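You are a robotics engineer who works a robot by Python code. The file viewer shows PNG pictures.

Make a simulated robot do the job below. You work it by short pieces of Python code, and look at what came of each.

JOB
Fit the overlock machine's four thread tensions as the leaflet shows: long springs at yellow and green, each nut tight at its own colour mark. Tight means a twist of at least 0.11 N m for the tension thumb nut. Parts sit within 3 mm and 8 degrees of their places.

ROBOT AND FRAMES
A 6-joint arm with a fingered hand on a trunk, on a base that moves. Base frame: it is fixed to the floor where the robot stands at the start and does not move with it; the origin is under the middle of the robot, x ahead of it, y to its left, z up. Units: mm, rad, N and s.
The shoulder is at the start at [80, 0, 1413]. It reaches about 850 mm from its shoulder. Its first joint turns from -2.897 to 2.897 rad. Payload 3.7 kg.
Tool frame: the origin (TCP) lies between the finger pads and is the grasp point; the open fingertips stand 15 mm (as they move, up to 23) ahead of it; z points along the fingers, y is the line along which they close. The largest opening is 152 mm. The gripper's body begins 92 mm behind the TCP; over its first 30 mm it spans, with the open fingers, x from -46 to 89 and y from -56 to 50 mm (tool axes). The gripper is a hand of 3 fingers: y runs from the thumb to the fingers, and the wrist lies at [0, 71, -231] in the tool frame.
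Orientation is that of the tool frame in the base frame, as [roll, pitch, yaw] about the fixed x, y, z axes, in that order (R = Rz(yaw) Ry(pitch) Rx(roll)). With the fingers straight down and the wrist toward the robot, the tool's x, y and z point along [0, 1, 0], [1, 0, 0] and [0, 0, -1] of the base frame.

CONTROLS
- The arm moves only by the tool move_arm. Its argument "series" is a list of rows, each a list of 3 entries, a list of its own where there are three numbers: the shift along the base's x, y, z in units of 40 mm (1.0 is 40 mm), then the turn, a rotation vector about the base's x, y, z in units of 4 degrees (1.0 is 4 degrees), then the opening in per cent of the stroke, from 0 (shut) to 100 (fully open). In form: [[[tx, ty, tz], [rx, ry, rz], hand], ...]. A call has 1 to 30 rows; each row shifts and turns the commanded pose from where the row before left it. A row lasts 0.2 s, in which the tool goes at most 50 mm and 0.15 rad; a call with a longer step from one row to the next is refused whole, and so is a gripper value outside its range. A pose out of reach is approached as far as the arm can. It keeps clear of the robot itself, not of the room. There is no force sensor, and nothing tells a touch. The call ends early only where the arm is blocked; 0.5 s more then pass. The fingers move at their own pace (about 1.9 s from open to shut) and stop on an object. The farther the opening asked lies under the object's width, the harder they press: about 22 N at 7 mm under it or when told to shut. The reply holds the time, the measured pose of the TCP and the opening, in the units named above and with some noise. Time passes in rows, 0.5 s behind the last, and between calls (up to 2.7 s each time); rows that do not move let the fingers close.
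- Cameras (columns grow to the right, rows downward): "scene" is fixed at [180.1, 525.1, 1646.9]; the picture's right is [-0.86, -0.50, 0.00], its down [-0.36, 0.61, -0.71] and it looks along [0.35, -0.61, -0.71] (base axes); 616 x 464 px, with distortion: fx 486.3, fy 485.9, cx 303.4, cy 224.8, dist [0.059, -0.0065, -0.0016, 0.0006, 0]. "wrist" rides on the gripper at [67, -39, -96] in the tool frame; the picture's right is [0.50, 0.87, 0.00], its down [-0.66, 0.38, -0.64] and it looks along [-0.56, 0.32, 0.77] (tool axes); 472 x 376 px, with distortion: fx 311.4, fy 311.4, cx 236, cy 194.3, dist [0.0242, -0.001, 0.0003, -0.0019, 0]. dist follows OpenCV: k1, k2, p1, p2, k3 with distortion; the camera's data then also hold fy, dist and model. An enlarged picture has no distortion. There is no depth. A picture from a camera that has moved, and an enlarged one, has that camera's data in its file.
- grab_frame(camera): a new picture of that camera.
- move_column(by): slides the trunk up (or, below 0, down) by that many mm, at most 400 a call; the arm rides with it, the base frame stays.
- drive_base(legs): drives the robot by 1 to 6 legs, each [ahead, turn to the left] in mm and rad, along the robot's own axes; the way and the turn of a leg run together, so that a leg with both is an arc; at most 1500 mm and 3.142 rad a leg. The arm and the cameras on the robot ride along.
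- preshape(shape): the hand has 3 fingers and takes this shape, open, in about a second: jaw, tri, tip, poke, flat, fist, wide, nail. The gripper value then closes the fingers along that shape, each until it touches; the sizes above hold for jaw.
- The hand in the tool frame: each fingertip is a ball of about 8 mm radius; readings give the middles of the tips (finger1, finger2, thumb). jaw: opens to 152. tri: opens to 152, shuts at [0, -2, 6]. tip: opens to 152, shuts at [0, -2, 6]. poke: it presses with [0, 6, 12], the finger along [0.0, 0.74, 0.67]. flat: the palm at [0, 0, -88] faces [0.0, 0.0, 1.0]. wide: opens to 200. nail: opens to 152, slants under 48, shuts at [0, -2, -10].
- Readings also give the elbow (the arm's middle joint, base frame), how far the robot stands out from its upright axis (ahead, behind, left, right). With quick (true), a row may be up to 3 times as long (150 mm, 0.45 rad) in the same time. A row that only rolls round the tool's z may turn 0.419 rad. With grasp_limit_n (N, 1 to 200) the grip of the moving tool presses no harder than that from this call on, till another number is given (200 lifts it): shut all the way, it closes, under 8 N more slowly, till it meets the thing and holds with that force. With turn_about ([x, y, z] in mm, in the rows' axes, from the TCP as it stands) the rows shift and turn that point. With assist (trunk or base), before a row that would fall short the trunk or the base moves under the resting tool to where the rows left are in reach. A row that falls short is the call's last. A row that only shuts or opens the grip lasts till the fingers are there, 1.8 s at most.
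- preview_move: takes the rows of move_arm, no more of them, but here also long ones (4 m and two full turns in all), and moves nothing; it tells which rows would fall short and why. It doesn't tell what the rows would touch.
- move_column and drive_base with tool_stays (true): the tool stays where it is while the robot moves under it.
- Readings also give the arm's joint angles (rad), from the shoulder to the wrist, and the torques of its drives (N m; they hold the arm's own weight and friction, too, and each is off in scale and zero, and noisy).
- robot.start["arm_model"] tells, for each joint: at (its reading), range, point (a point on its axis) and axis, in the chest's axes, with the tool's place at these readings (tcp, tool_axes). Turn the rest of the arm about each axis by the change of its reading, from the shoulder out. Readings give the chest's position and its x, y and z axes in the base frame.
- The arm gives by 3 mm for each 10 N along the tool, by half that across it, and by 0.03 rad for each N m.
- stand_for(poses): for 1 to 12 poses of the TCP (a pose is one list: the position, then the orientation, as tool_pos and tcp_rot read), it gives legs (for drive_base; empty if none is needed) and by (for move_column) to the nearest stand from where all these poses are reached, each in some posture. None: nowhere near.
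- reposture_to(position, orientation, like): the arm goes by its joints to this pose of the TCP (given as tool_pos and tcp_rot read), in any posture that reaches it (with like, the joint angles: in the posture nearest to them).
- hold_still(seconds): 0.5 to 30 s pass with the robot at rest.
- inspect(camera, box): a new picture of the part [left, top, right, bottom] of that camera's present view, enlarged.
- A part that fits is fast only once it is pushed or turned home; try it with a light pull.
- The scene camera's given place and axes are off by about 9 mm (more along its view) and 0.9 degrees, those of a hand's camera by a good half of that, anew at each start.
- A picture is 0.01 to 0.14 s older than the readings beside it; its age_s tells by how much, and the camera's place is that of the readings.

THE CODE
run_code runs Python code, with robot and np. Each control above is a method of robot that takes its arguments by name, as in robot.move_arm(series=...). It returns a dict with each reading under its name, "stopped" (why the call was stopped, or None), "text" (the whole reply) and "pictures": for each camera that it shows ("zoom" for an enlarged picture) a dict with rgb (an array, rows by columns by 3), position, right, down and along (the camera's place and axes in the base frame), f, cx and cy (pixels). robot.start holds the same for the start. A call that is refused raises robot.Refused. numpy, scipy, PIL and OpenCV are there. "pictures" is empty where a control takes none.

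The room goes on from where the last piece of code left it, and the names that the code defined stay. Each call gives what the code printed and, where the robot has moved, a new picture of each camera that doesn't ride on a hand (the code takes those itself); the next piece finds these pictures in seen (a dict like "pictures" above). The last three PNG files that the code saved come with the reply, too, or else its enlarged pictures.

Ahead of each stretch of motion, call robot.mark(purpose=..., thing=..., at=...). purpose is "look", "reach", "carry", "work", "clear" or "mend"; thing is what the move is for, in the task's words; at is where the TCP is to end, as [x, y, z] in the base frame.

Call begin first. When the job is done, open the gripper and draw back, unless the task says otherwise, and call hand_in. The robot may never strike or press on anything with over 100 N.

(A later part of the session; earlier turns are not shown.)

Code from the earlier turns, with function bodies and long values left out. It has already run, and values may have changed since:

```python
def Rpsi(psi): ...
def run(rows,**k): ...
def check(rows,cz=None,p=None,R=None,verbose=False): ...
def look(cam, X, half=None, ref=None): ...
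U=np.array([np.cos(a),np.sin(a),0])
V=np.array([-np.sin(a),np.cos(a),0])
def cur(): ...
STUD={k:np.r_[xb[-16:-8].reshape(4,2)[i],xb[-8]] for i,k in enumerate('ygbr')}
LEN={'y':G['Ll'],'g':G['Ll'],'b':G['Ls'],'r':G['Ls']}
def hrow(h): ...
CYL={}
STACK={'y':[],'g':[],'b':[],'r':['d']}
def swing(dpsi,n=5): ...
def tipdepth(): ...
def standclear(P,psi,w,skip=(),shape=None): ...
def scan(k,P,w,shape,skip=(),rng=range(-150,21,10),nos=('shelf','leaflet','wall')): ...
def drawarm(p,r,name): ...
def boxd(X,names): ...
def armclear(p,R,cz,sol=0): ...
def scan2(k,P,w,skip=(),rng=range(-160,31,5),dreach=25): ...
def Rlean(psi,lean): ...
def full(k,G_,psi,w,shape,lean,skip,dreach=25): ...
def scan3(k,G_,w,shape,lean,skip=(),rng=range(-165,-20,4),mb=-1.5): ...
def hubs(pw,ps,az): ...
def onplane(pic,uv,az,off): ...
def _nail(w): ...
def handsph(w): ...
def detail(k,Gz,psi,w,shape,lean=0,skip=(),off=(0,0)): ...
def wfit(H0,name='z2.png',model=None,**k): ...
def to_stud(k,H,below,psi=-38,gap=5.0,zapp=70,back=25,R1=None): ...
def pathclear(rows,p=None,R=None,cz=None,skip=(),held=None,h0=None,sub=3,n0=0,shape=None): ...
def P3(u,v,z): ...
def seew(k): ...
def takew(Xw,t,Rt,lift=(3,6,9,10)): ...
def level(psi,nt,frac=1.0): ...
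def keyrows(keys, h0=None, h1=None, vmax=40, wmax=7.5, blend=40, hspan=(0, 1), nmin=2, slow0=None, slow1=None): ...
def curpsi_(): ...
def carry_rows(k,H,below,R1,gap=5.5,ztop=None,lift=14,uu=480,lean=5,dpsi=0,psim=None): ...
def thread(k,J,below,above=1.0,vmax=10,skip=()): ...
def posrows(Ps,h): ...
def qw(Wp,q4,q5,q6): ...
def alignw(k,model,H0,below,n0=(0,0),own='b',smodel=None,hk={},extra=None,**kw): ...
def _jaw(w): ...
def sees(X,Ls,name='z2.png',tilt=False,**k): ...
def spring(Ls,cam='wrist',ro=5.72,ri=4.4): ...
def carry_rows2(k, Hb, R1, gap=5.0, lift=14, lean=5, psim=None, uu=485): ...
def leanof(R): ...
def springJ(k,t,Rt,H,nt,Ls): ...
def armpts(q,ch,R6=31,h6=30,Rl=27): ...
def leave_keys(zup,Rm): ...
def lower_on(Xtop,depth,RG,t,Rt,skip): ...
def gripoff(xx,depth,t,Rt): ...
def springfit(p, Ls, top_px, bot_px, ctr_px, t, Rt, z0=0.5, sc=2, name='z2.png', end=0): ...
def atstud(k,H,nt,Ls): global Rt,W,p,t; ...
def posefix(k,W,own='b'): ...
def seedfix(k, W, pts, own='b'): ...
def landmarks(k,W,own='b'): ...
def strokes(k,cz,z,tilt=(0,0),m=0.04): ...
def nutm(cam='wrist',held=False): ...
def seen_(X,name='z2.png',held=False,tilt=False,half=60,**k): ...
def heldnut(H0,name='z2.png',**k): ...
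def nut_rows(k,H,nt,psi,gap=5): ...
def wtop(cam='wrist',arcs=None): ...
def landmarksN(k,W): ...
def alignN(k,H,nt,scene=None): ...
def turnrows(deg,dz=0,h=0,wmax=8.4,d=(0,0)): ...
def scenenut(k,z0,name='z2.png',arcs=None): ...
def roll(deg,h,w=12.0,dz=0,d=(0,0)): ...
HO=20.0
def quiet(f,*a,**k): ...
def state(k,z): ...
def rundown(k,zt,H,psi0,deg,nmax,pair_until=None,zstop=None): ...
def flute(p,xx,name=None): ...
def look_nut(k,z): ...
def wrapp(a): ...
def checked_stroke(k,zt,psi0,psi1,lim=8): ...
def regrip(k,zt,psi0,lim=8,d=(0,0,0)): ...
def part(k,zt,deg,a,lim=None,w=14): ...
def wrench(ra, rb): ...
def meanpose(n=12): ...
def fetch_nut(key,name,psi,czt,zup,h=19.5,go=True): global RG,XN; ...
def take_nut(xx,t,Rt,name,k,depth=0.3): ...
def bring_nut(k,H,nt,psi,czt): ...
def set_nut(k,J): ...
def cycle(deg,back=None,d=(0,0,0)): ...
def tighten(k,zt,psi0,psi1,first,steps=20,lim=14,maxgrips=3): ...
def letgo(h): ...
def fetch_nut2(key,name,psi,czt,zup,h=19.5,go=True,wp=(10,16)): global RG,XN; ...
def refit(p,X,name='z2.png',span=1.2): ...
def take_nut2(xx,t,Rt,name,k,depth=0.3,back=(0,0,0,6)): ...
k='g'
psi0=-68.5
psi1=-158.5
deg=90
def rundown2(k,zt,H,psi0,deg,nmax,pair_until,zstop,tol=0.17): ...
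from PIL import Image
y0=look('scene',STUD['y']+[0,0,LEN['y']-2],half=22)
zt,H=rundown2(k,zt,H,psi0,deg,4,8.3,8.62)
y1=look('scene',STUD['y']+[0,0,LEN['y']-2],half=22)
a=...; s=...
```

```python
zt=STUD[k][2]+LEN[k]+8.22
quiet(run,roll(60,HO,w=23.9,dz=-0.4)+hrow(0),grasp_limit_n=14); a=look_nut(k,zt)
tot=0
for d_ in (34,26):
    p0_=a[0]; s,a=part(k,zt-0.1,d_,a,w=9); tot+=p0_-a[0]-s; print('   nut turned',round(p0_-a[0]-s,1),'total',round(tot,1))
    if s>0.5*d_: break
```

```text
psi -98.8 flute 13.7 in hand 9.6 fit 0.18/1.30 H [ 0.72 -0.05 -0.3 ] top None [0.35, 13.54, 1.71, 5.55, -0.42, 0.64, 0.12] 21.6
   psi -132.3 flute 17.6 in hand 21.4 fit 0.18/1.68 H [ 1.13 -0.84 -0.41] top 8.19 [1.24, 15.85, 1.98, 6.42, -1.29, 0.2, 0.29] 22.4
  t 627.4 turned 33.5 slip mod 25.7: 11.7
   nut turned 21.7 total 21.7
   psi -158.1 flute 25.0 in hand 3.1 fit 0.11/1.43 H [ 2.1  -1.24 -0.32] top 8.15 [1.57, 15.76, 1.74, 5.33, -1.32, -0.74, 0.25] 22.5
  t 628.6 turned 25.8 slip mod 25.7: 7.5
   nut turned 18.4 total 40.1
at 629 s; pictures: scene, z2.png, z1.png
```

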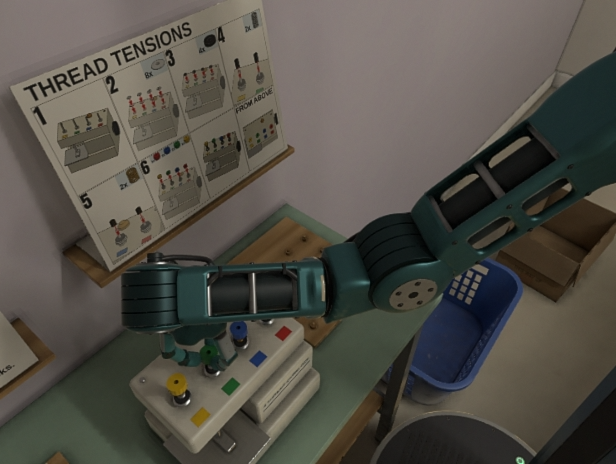

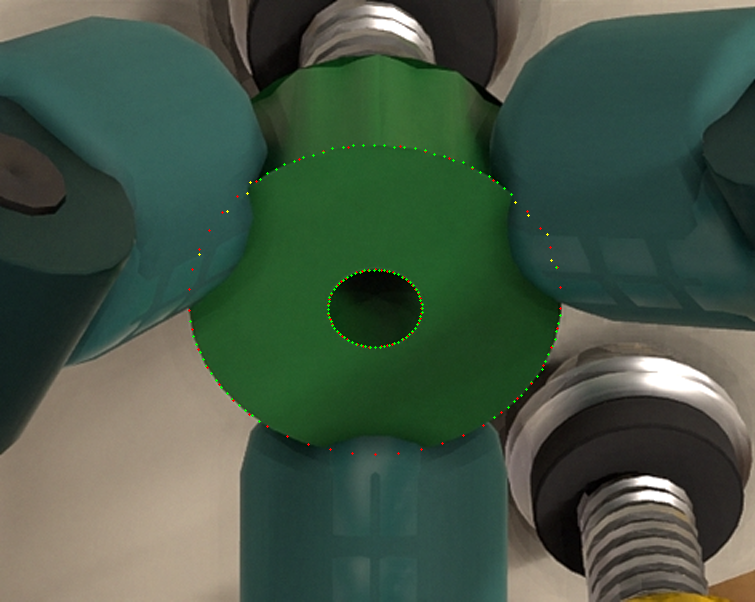

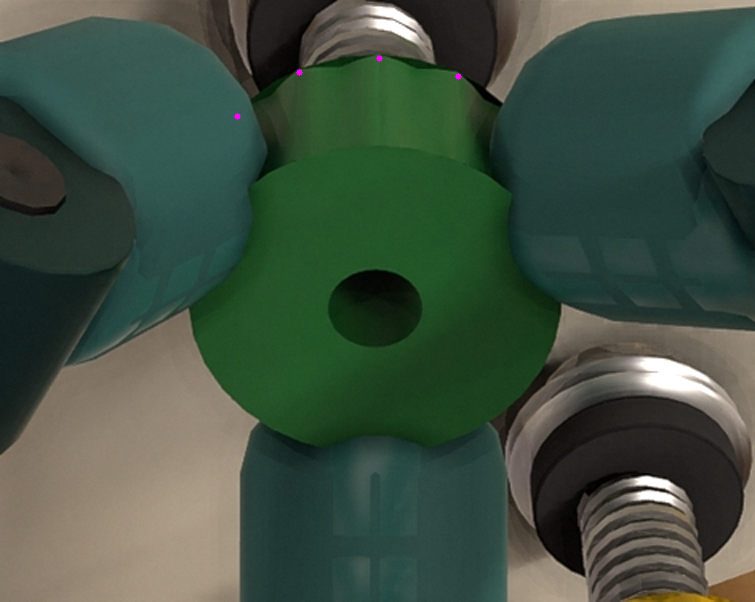

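```python
c=pathclear(hrow(24.5),skip=('studg','springg','stackg')); assert c['m']>4
robot.mark(purpose='clear',thing='green thumb nut',at=[float(v) for v in cur()[0]])
letgo(24.5)
```

```text
1 rows, joint margin 0.09, reach margin 49, side set() {'nuty': 8.8, 'nutb': 15.2, 'study': 21.6, 'springy': 23.7, 'studb': 27.8, 'springb': 30.7}
t 629.7 pos [488.4, 268.7, 1008.8] rot [-3.139, 0.0, -2.768] w 38.3 cz 1470.6 stop None
 spring-on, mrad [ 0.   -0.84 -5.8 ] [-0.56 -1.3  -9.  ] joints [ 0.  1.  0.  0.  0. -7.  6.] wrench [-2.15 -3.52  3.2   0.14 -0.53 -0.25]
at 630 s; pictures: scene
```

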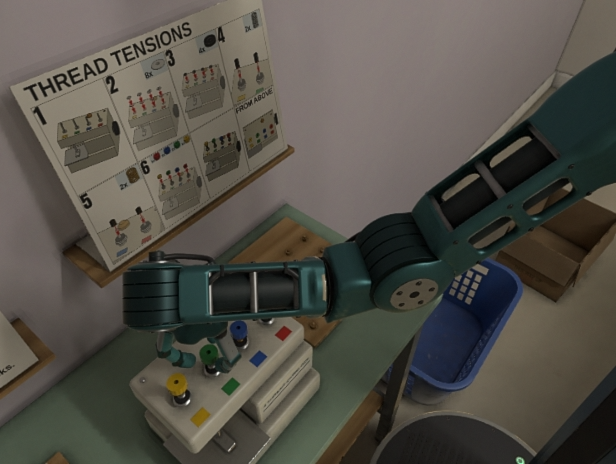

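```python
STACK['g'].append('n'); CYL['nutg']=(STUD['g'][0],STUD['g'][1],13.5,1009.4)
pa,Ra=cur(); ps=curpsi_()
for END,Re in ((np.array([385,165,1075.]),Rlean(-125,8)),(np.array([390,185,1075.]),Rlean(-135,10)),(np.array([380,170,1080.]),Rlean(-120,12))):
    ks=[(pa,Ra),(np.r_[pa[:2],1027],Rpsi(ps+4)),(np.r_[pa[:2],1046]-U*8-V*6,Rlean(ps+10,3)),(END,Re)]
    rowsE=keyrows(ks,h1=70,hspan=(0.3,1.0),blend=30); c=pathclear(rowsE,skip=('stackg','springg','studg')); print(check(rowsE).round(2), [round(r_[2]) for r_ in rowsE])
    pathclear(hrow(100),END,Re)
```

```text
7 rows, joint margin 0.04, reach margin 52, side {'B'} {'nutg': 3.6, 'nuty': 10.1, 'nutb': 17.0, 'study': 22.8, 'springy': 25.8, 'studb': 29.9}
[0.08 0.06 0.05 0.05 0.07 0.08 0.09] [24, 24, 30, 44, 57, 65, 70]
  1 rows, joint margin 0.09, reach margin 257, side {'B'} {'nutr': 71.4, 'studr': 82.5, 'springr': 91.5, 'nutg': 92.7, 'nutb': 94.5, 'stackr': 103.3}
  7 rows, joint margin 0.01, reach margin 51, side {'B'} {'nutg': 3.6, 'nuty': 9.9, 'nutb': 16.8, 'study': 22.7, 'springy': 25.6, 'studb': 29.8}
[0.08 0.06 0.04 0.02 0.01 0.01 0.02] [24, 24, 29, 44, 57, 65, 70]
  1 rows, joint margin 0.01, reach margin 233, side {'B'} {'nutr': 71.5, 'nutg': 77.8, 'studr': 82.1, 'studg': 90.9, 'nutb': 91.1, 'springr': 91.4}
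  8 rows, joint margin 0.05, reach margin 51, side {'B'} {'nutg': 3.6, 'nuty': 9.9, 'nutb': 16.8, 'study': 22.7, 'springy': 25.6, 'studb': 29.7}
[0.08 0.06 0.05 0.06 0.09 0.12 0.14 0.16] [24, 24, 25, 37, 48, 59, 66, 70]
  1 rows, joint margin 0.15, reach margin 268, side {'B'} {'nutr': 80.3, 'studr': 90.3, 'springr': 99.9, 'nutg': 103.3, 'nutb': 104.3, 'stackr': 112.8}
at 630 s; pictures: none, as the robot has not moved
```

```python
END,Re=np.array([380,170,1080.]),Rlean(-118,11)
ks=[(pa,Ra),(np.r_[pa[:2],1027],Rpsi(ps+5)),(np.r_[pa[:2],1046]-U*8-V*6,Rlean(ps+13,3)),(END,Re)]
rowsE=keyrows(ks,h1=100,hspan=(0.3,1.0),blend=30); c=pathclear(rowsE,skip=('stackg','springg','studg')); print(check(rowsE).round(2)); assert c['m']>3 and c['lim']>0.04
robot.mark(purpose='clear',thing='overlock machine',at=[float(v) for v in END])
r=run(rowsE); print(r['text'])
ims=[]
for k_ in 'ygbr':
    xx_,q_=scenenut(k_,STUD[k_][2]+LEN[k_]+8.15,name='z2.png')
    ims.append(look('scene',STUD[k_]+[0,0,22],half=34)['rgb'])
Image.fromarray(np.vstack([np.hstack(ims[:2]),np.hstack(ims[2:])]).astype('uint8')).save('z0.png')
z=robot.inspect(camera='scene',box=[110,260,350,440])['pictures']['zoom']; Image.fromarray(z['rgb']).resize((1232,928),Image.LANCZOS).save('z1.png')
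z=robot.inspect(camera='scene',box=[0,0,320,290])['pictures']['zoom']; Image.fromarray(z['rgb']).resize((z['rgb'].shape[1]*2,z['rgb'].shape[0]*2),Image.LANCZOS).save('z2.png')
```

```text
8 rows, joint margin 0.07, reach margin 51, side {'B'} {'nutg': 3.6, 'nuty': 9.8, 'nutb': 16.9, 'study': 22.6, 'springy': 25.5, 'studb': 29.9}
[0.08 0.08 0.08 0.08 0.1  0.13 0.15 0.16]
t 631.8 pos [380.1, 168.8, 1080.9] rot [-2.963, 0.057, -2.057] w 102.4 cz 1470.6 stop None
time_s: 631.8
tool_pos: [380.1, 168.8, 1080.9]
tcp_rot: [-2.963, 0.057, -2.057]
gripper_width: 102.4
shape: jaw
fingertips: [[51.8, 29.6, 5.7], [-51.0, 30.8, 6.7], [0.7, -60.9, 5.8]]
joint angles: [-0.82, 0.12, 0.0, 2.229, -0.867, -1.854, -2.285]
joint torques: [0.47, 8.14, 1.58, 5.18, -0.44, 0.49, 0.04]
elbow: [131.5, 54.5, 1138.1]
joints allow a turn about the tool's z of: [0.175, -0.873]
trunk travel left (down, up): [-834.0, 6.0]
robot x, y, heading: [1.9, 0.4, -0.001]
stands out: [449.0, 268.0, 304.0, 304.0]
chest position: [-1.8, -0.5, 1470.6]
chest axes: [[1.0, 0.0, 0.0], [0.0, 1.0, -0.0001], [0.0, 0.0001, 1.0]]
 scene: top [-0.05 -0.02  8.25] [(30, 30), (39, 39), (31, 30)] depth 10.45
 scene: top [-0.01  0.02  8.33] [(30, 30), (39, 39), (31, 29)] depth 10.37
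 scene: top [0.01 0.05 8.24] [(30, 30), (39, 39), (28, 28)] depth 10.46
 scene: top [-0.06 -0.02  8.3 ] [(30, 30), (39, 39), (29, 27)] depth 10.4
at 632 s; pictures: scene, z0.png, z1.png, z2.png
```

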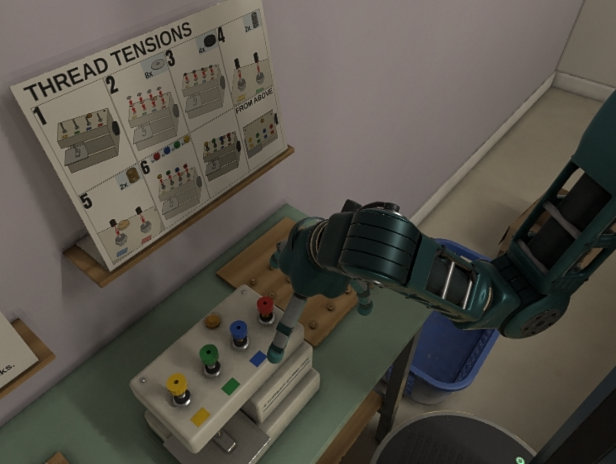

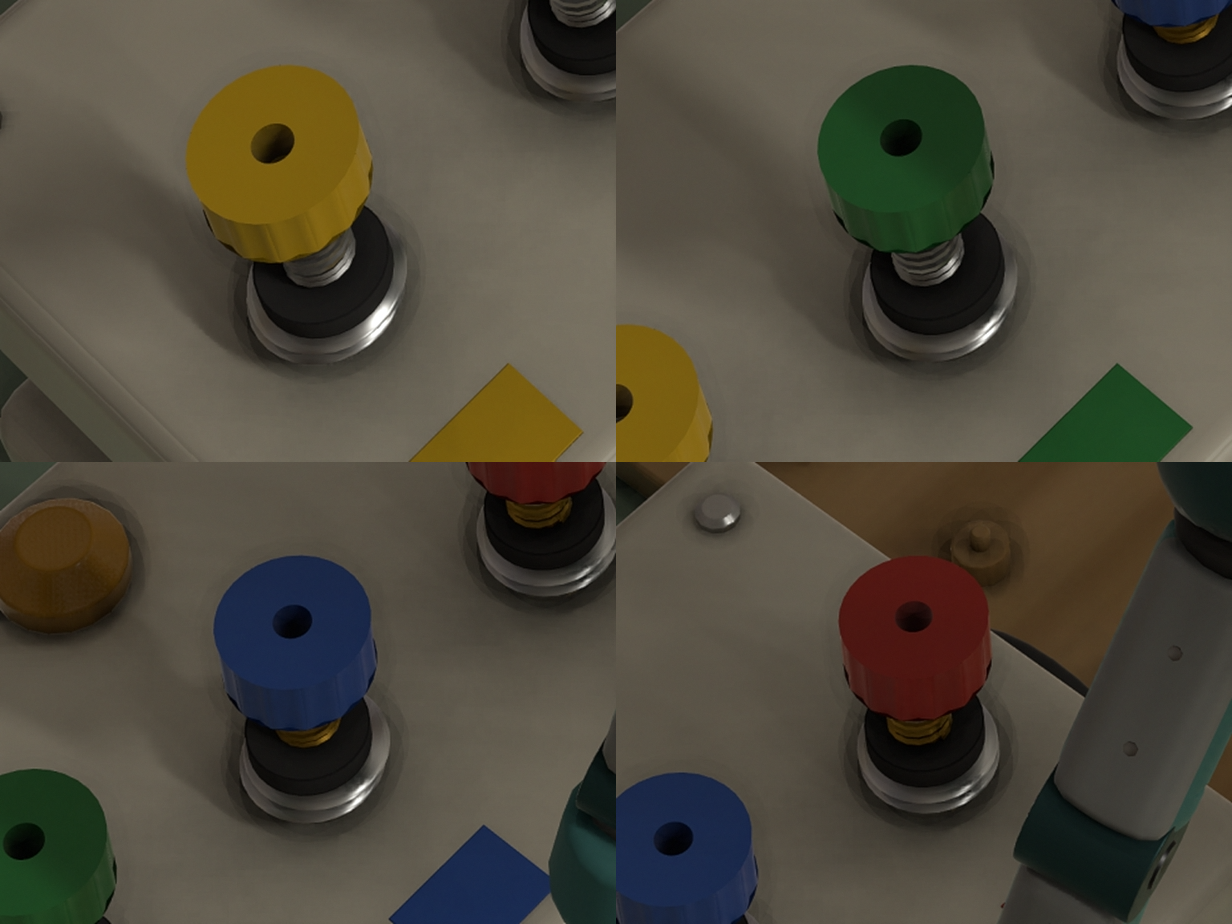

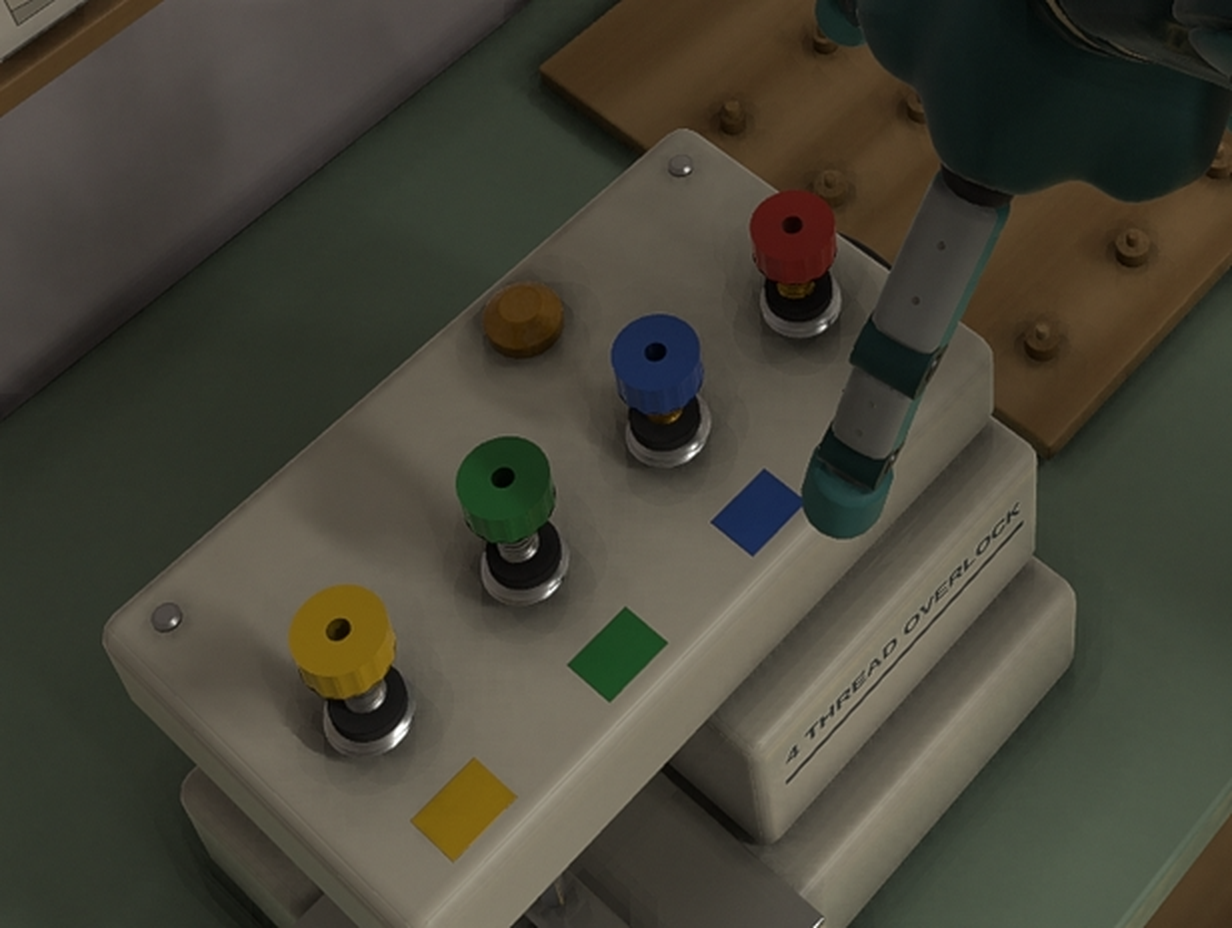

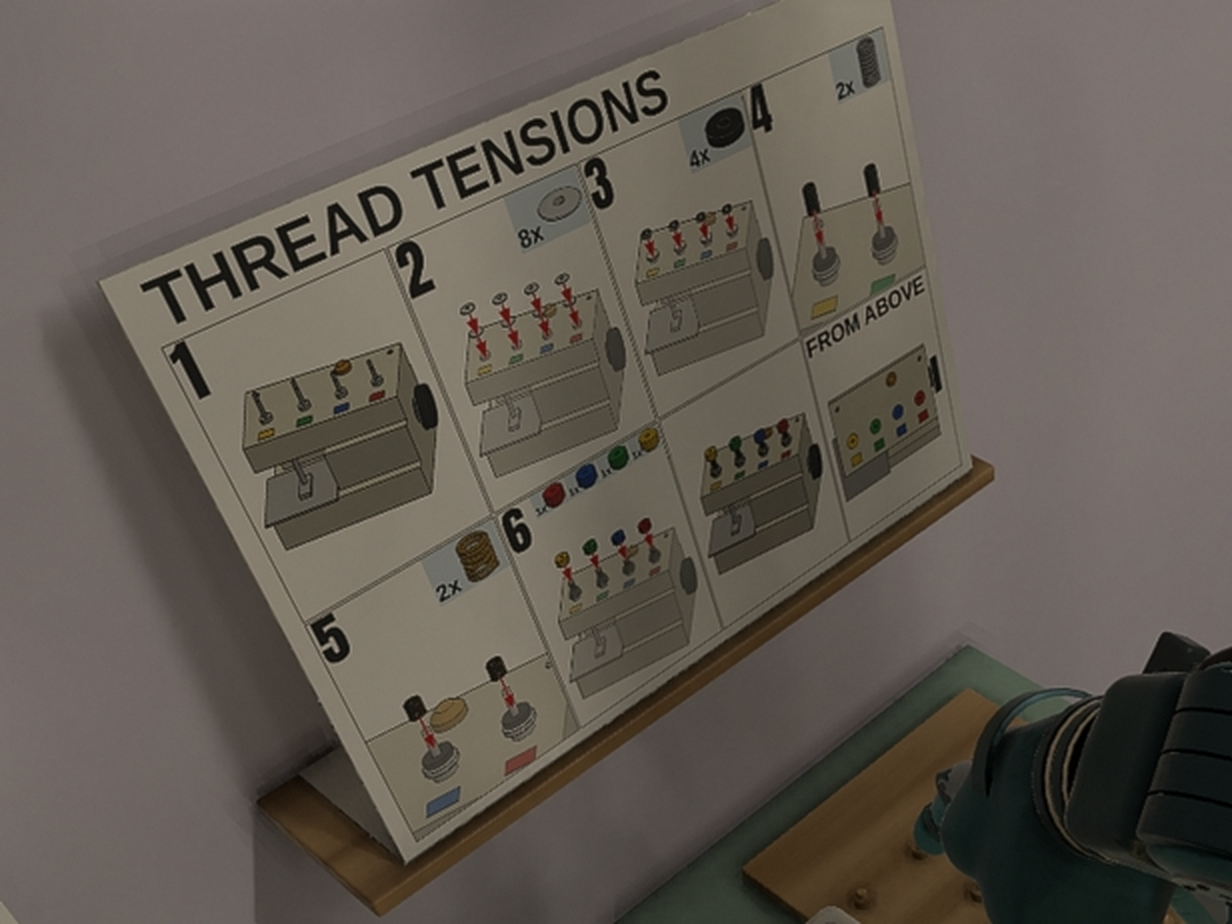

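```python
for k_ in 'gr':
    xx_,q_=quiet(scenenut,k_,STUD[k_][2]+LEN[k_]+8.25)
    try:
        w_,b_=flute(q_,xx_,'z1.png' if k_=='g' else 'z2.png'); print(k_,'flute angle now',w_,b_)
    except Exception as e: print(k_,'flute failed',e)
s0=robot.start['pictures']['scene']['rgb']; s1=robot.grab_frame(camera='scene')['pictures']['scene']['rgb']
Image.fromarray(np.hstack([s0,s1]).astype('uint8')).save('z0.png')
```

```text
g flute angle now 1.9132015121907244 (np.float64(0.12272074492064056), np.float64(16.0), np.float64(1.1448237937655565))
r flute angle now 6.751402444880149 (np.float64(0.06387713216177253), np.float64(8.0), np.float64(1.0360883989670375))
at 632 s; pictures: z1.png, z2.png, z0.png
```

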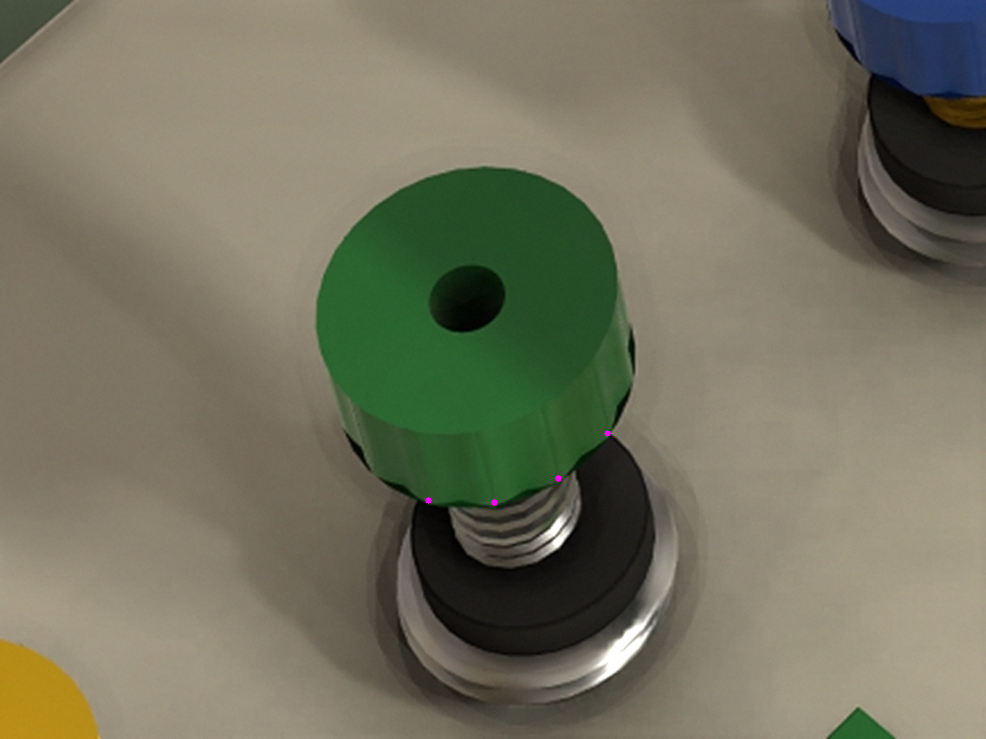

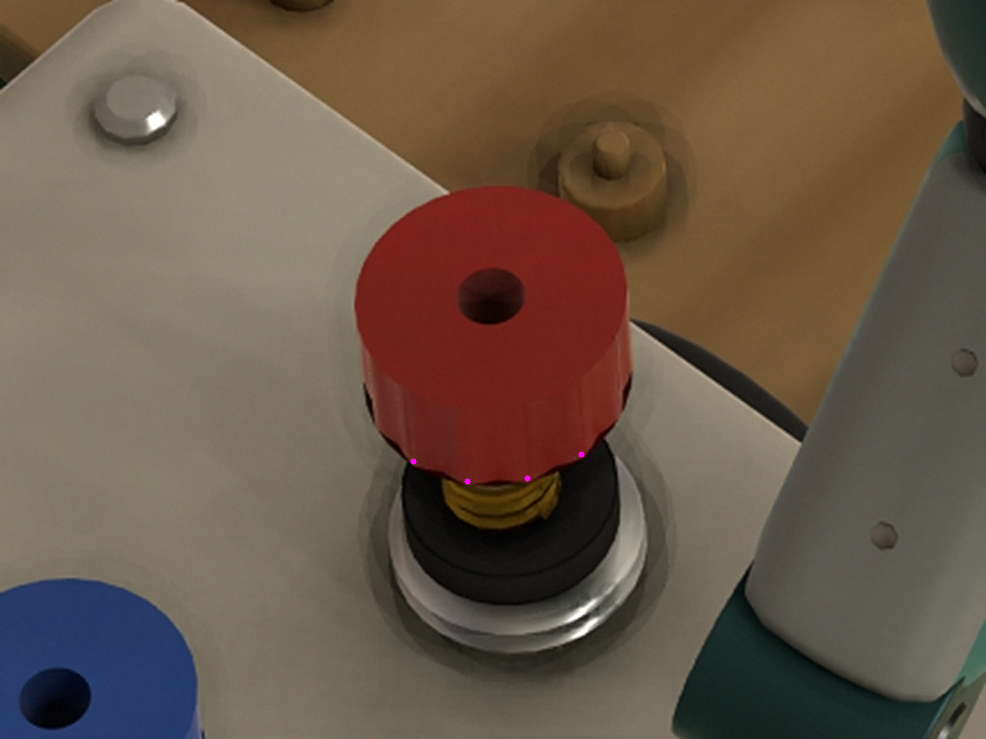

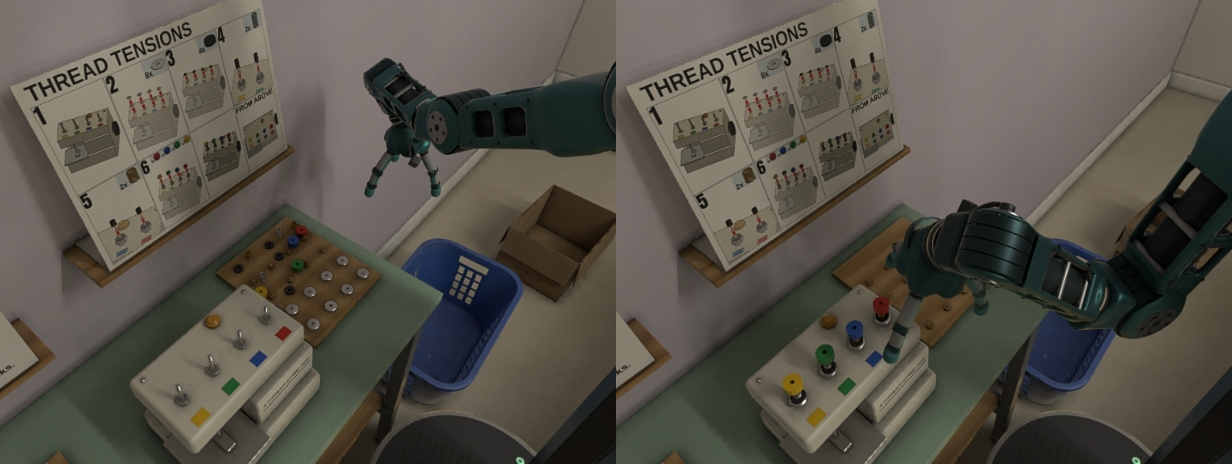

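Request:
hand_in()

```text
Handed in.
```

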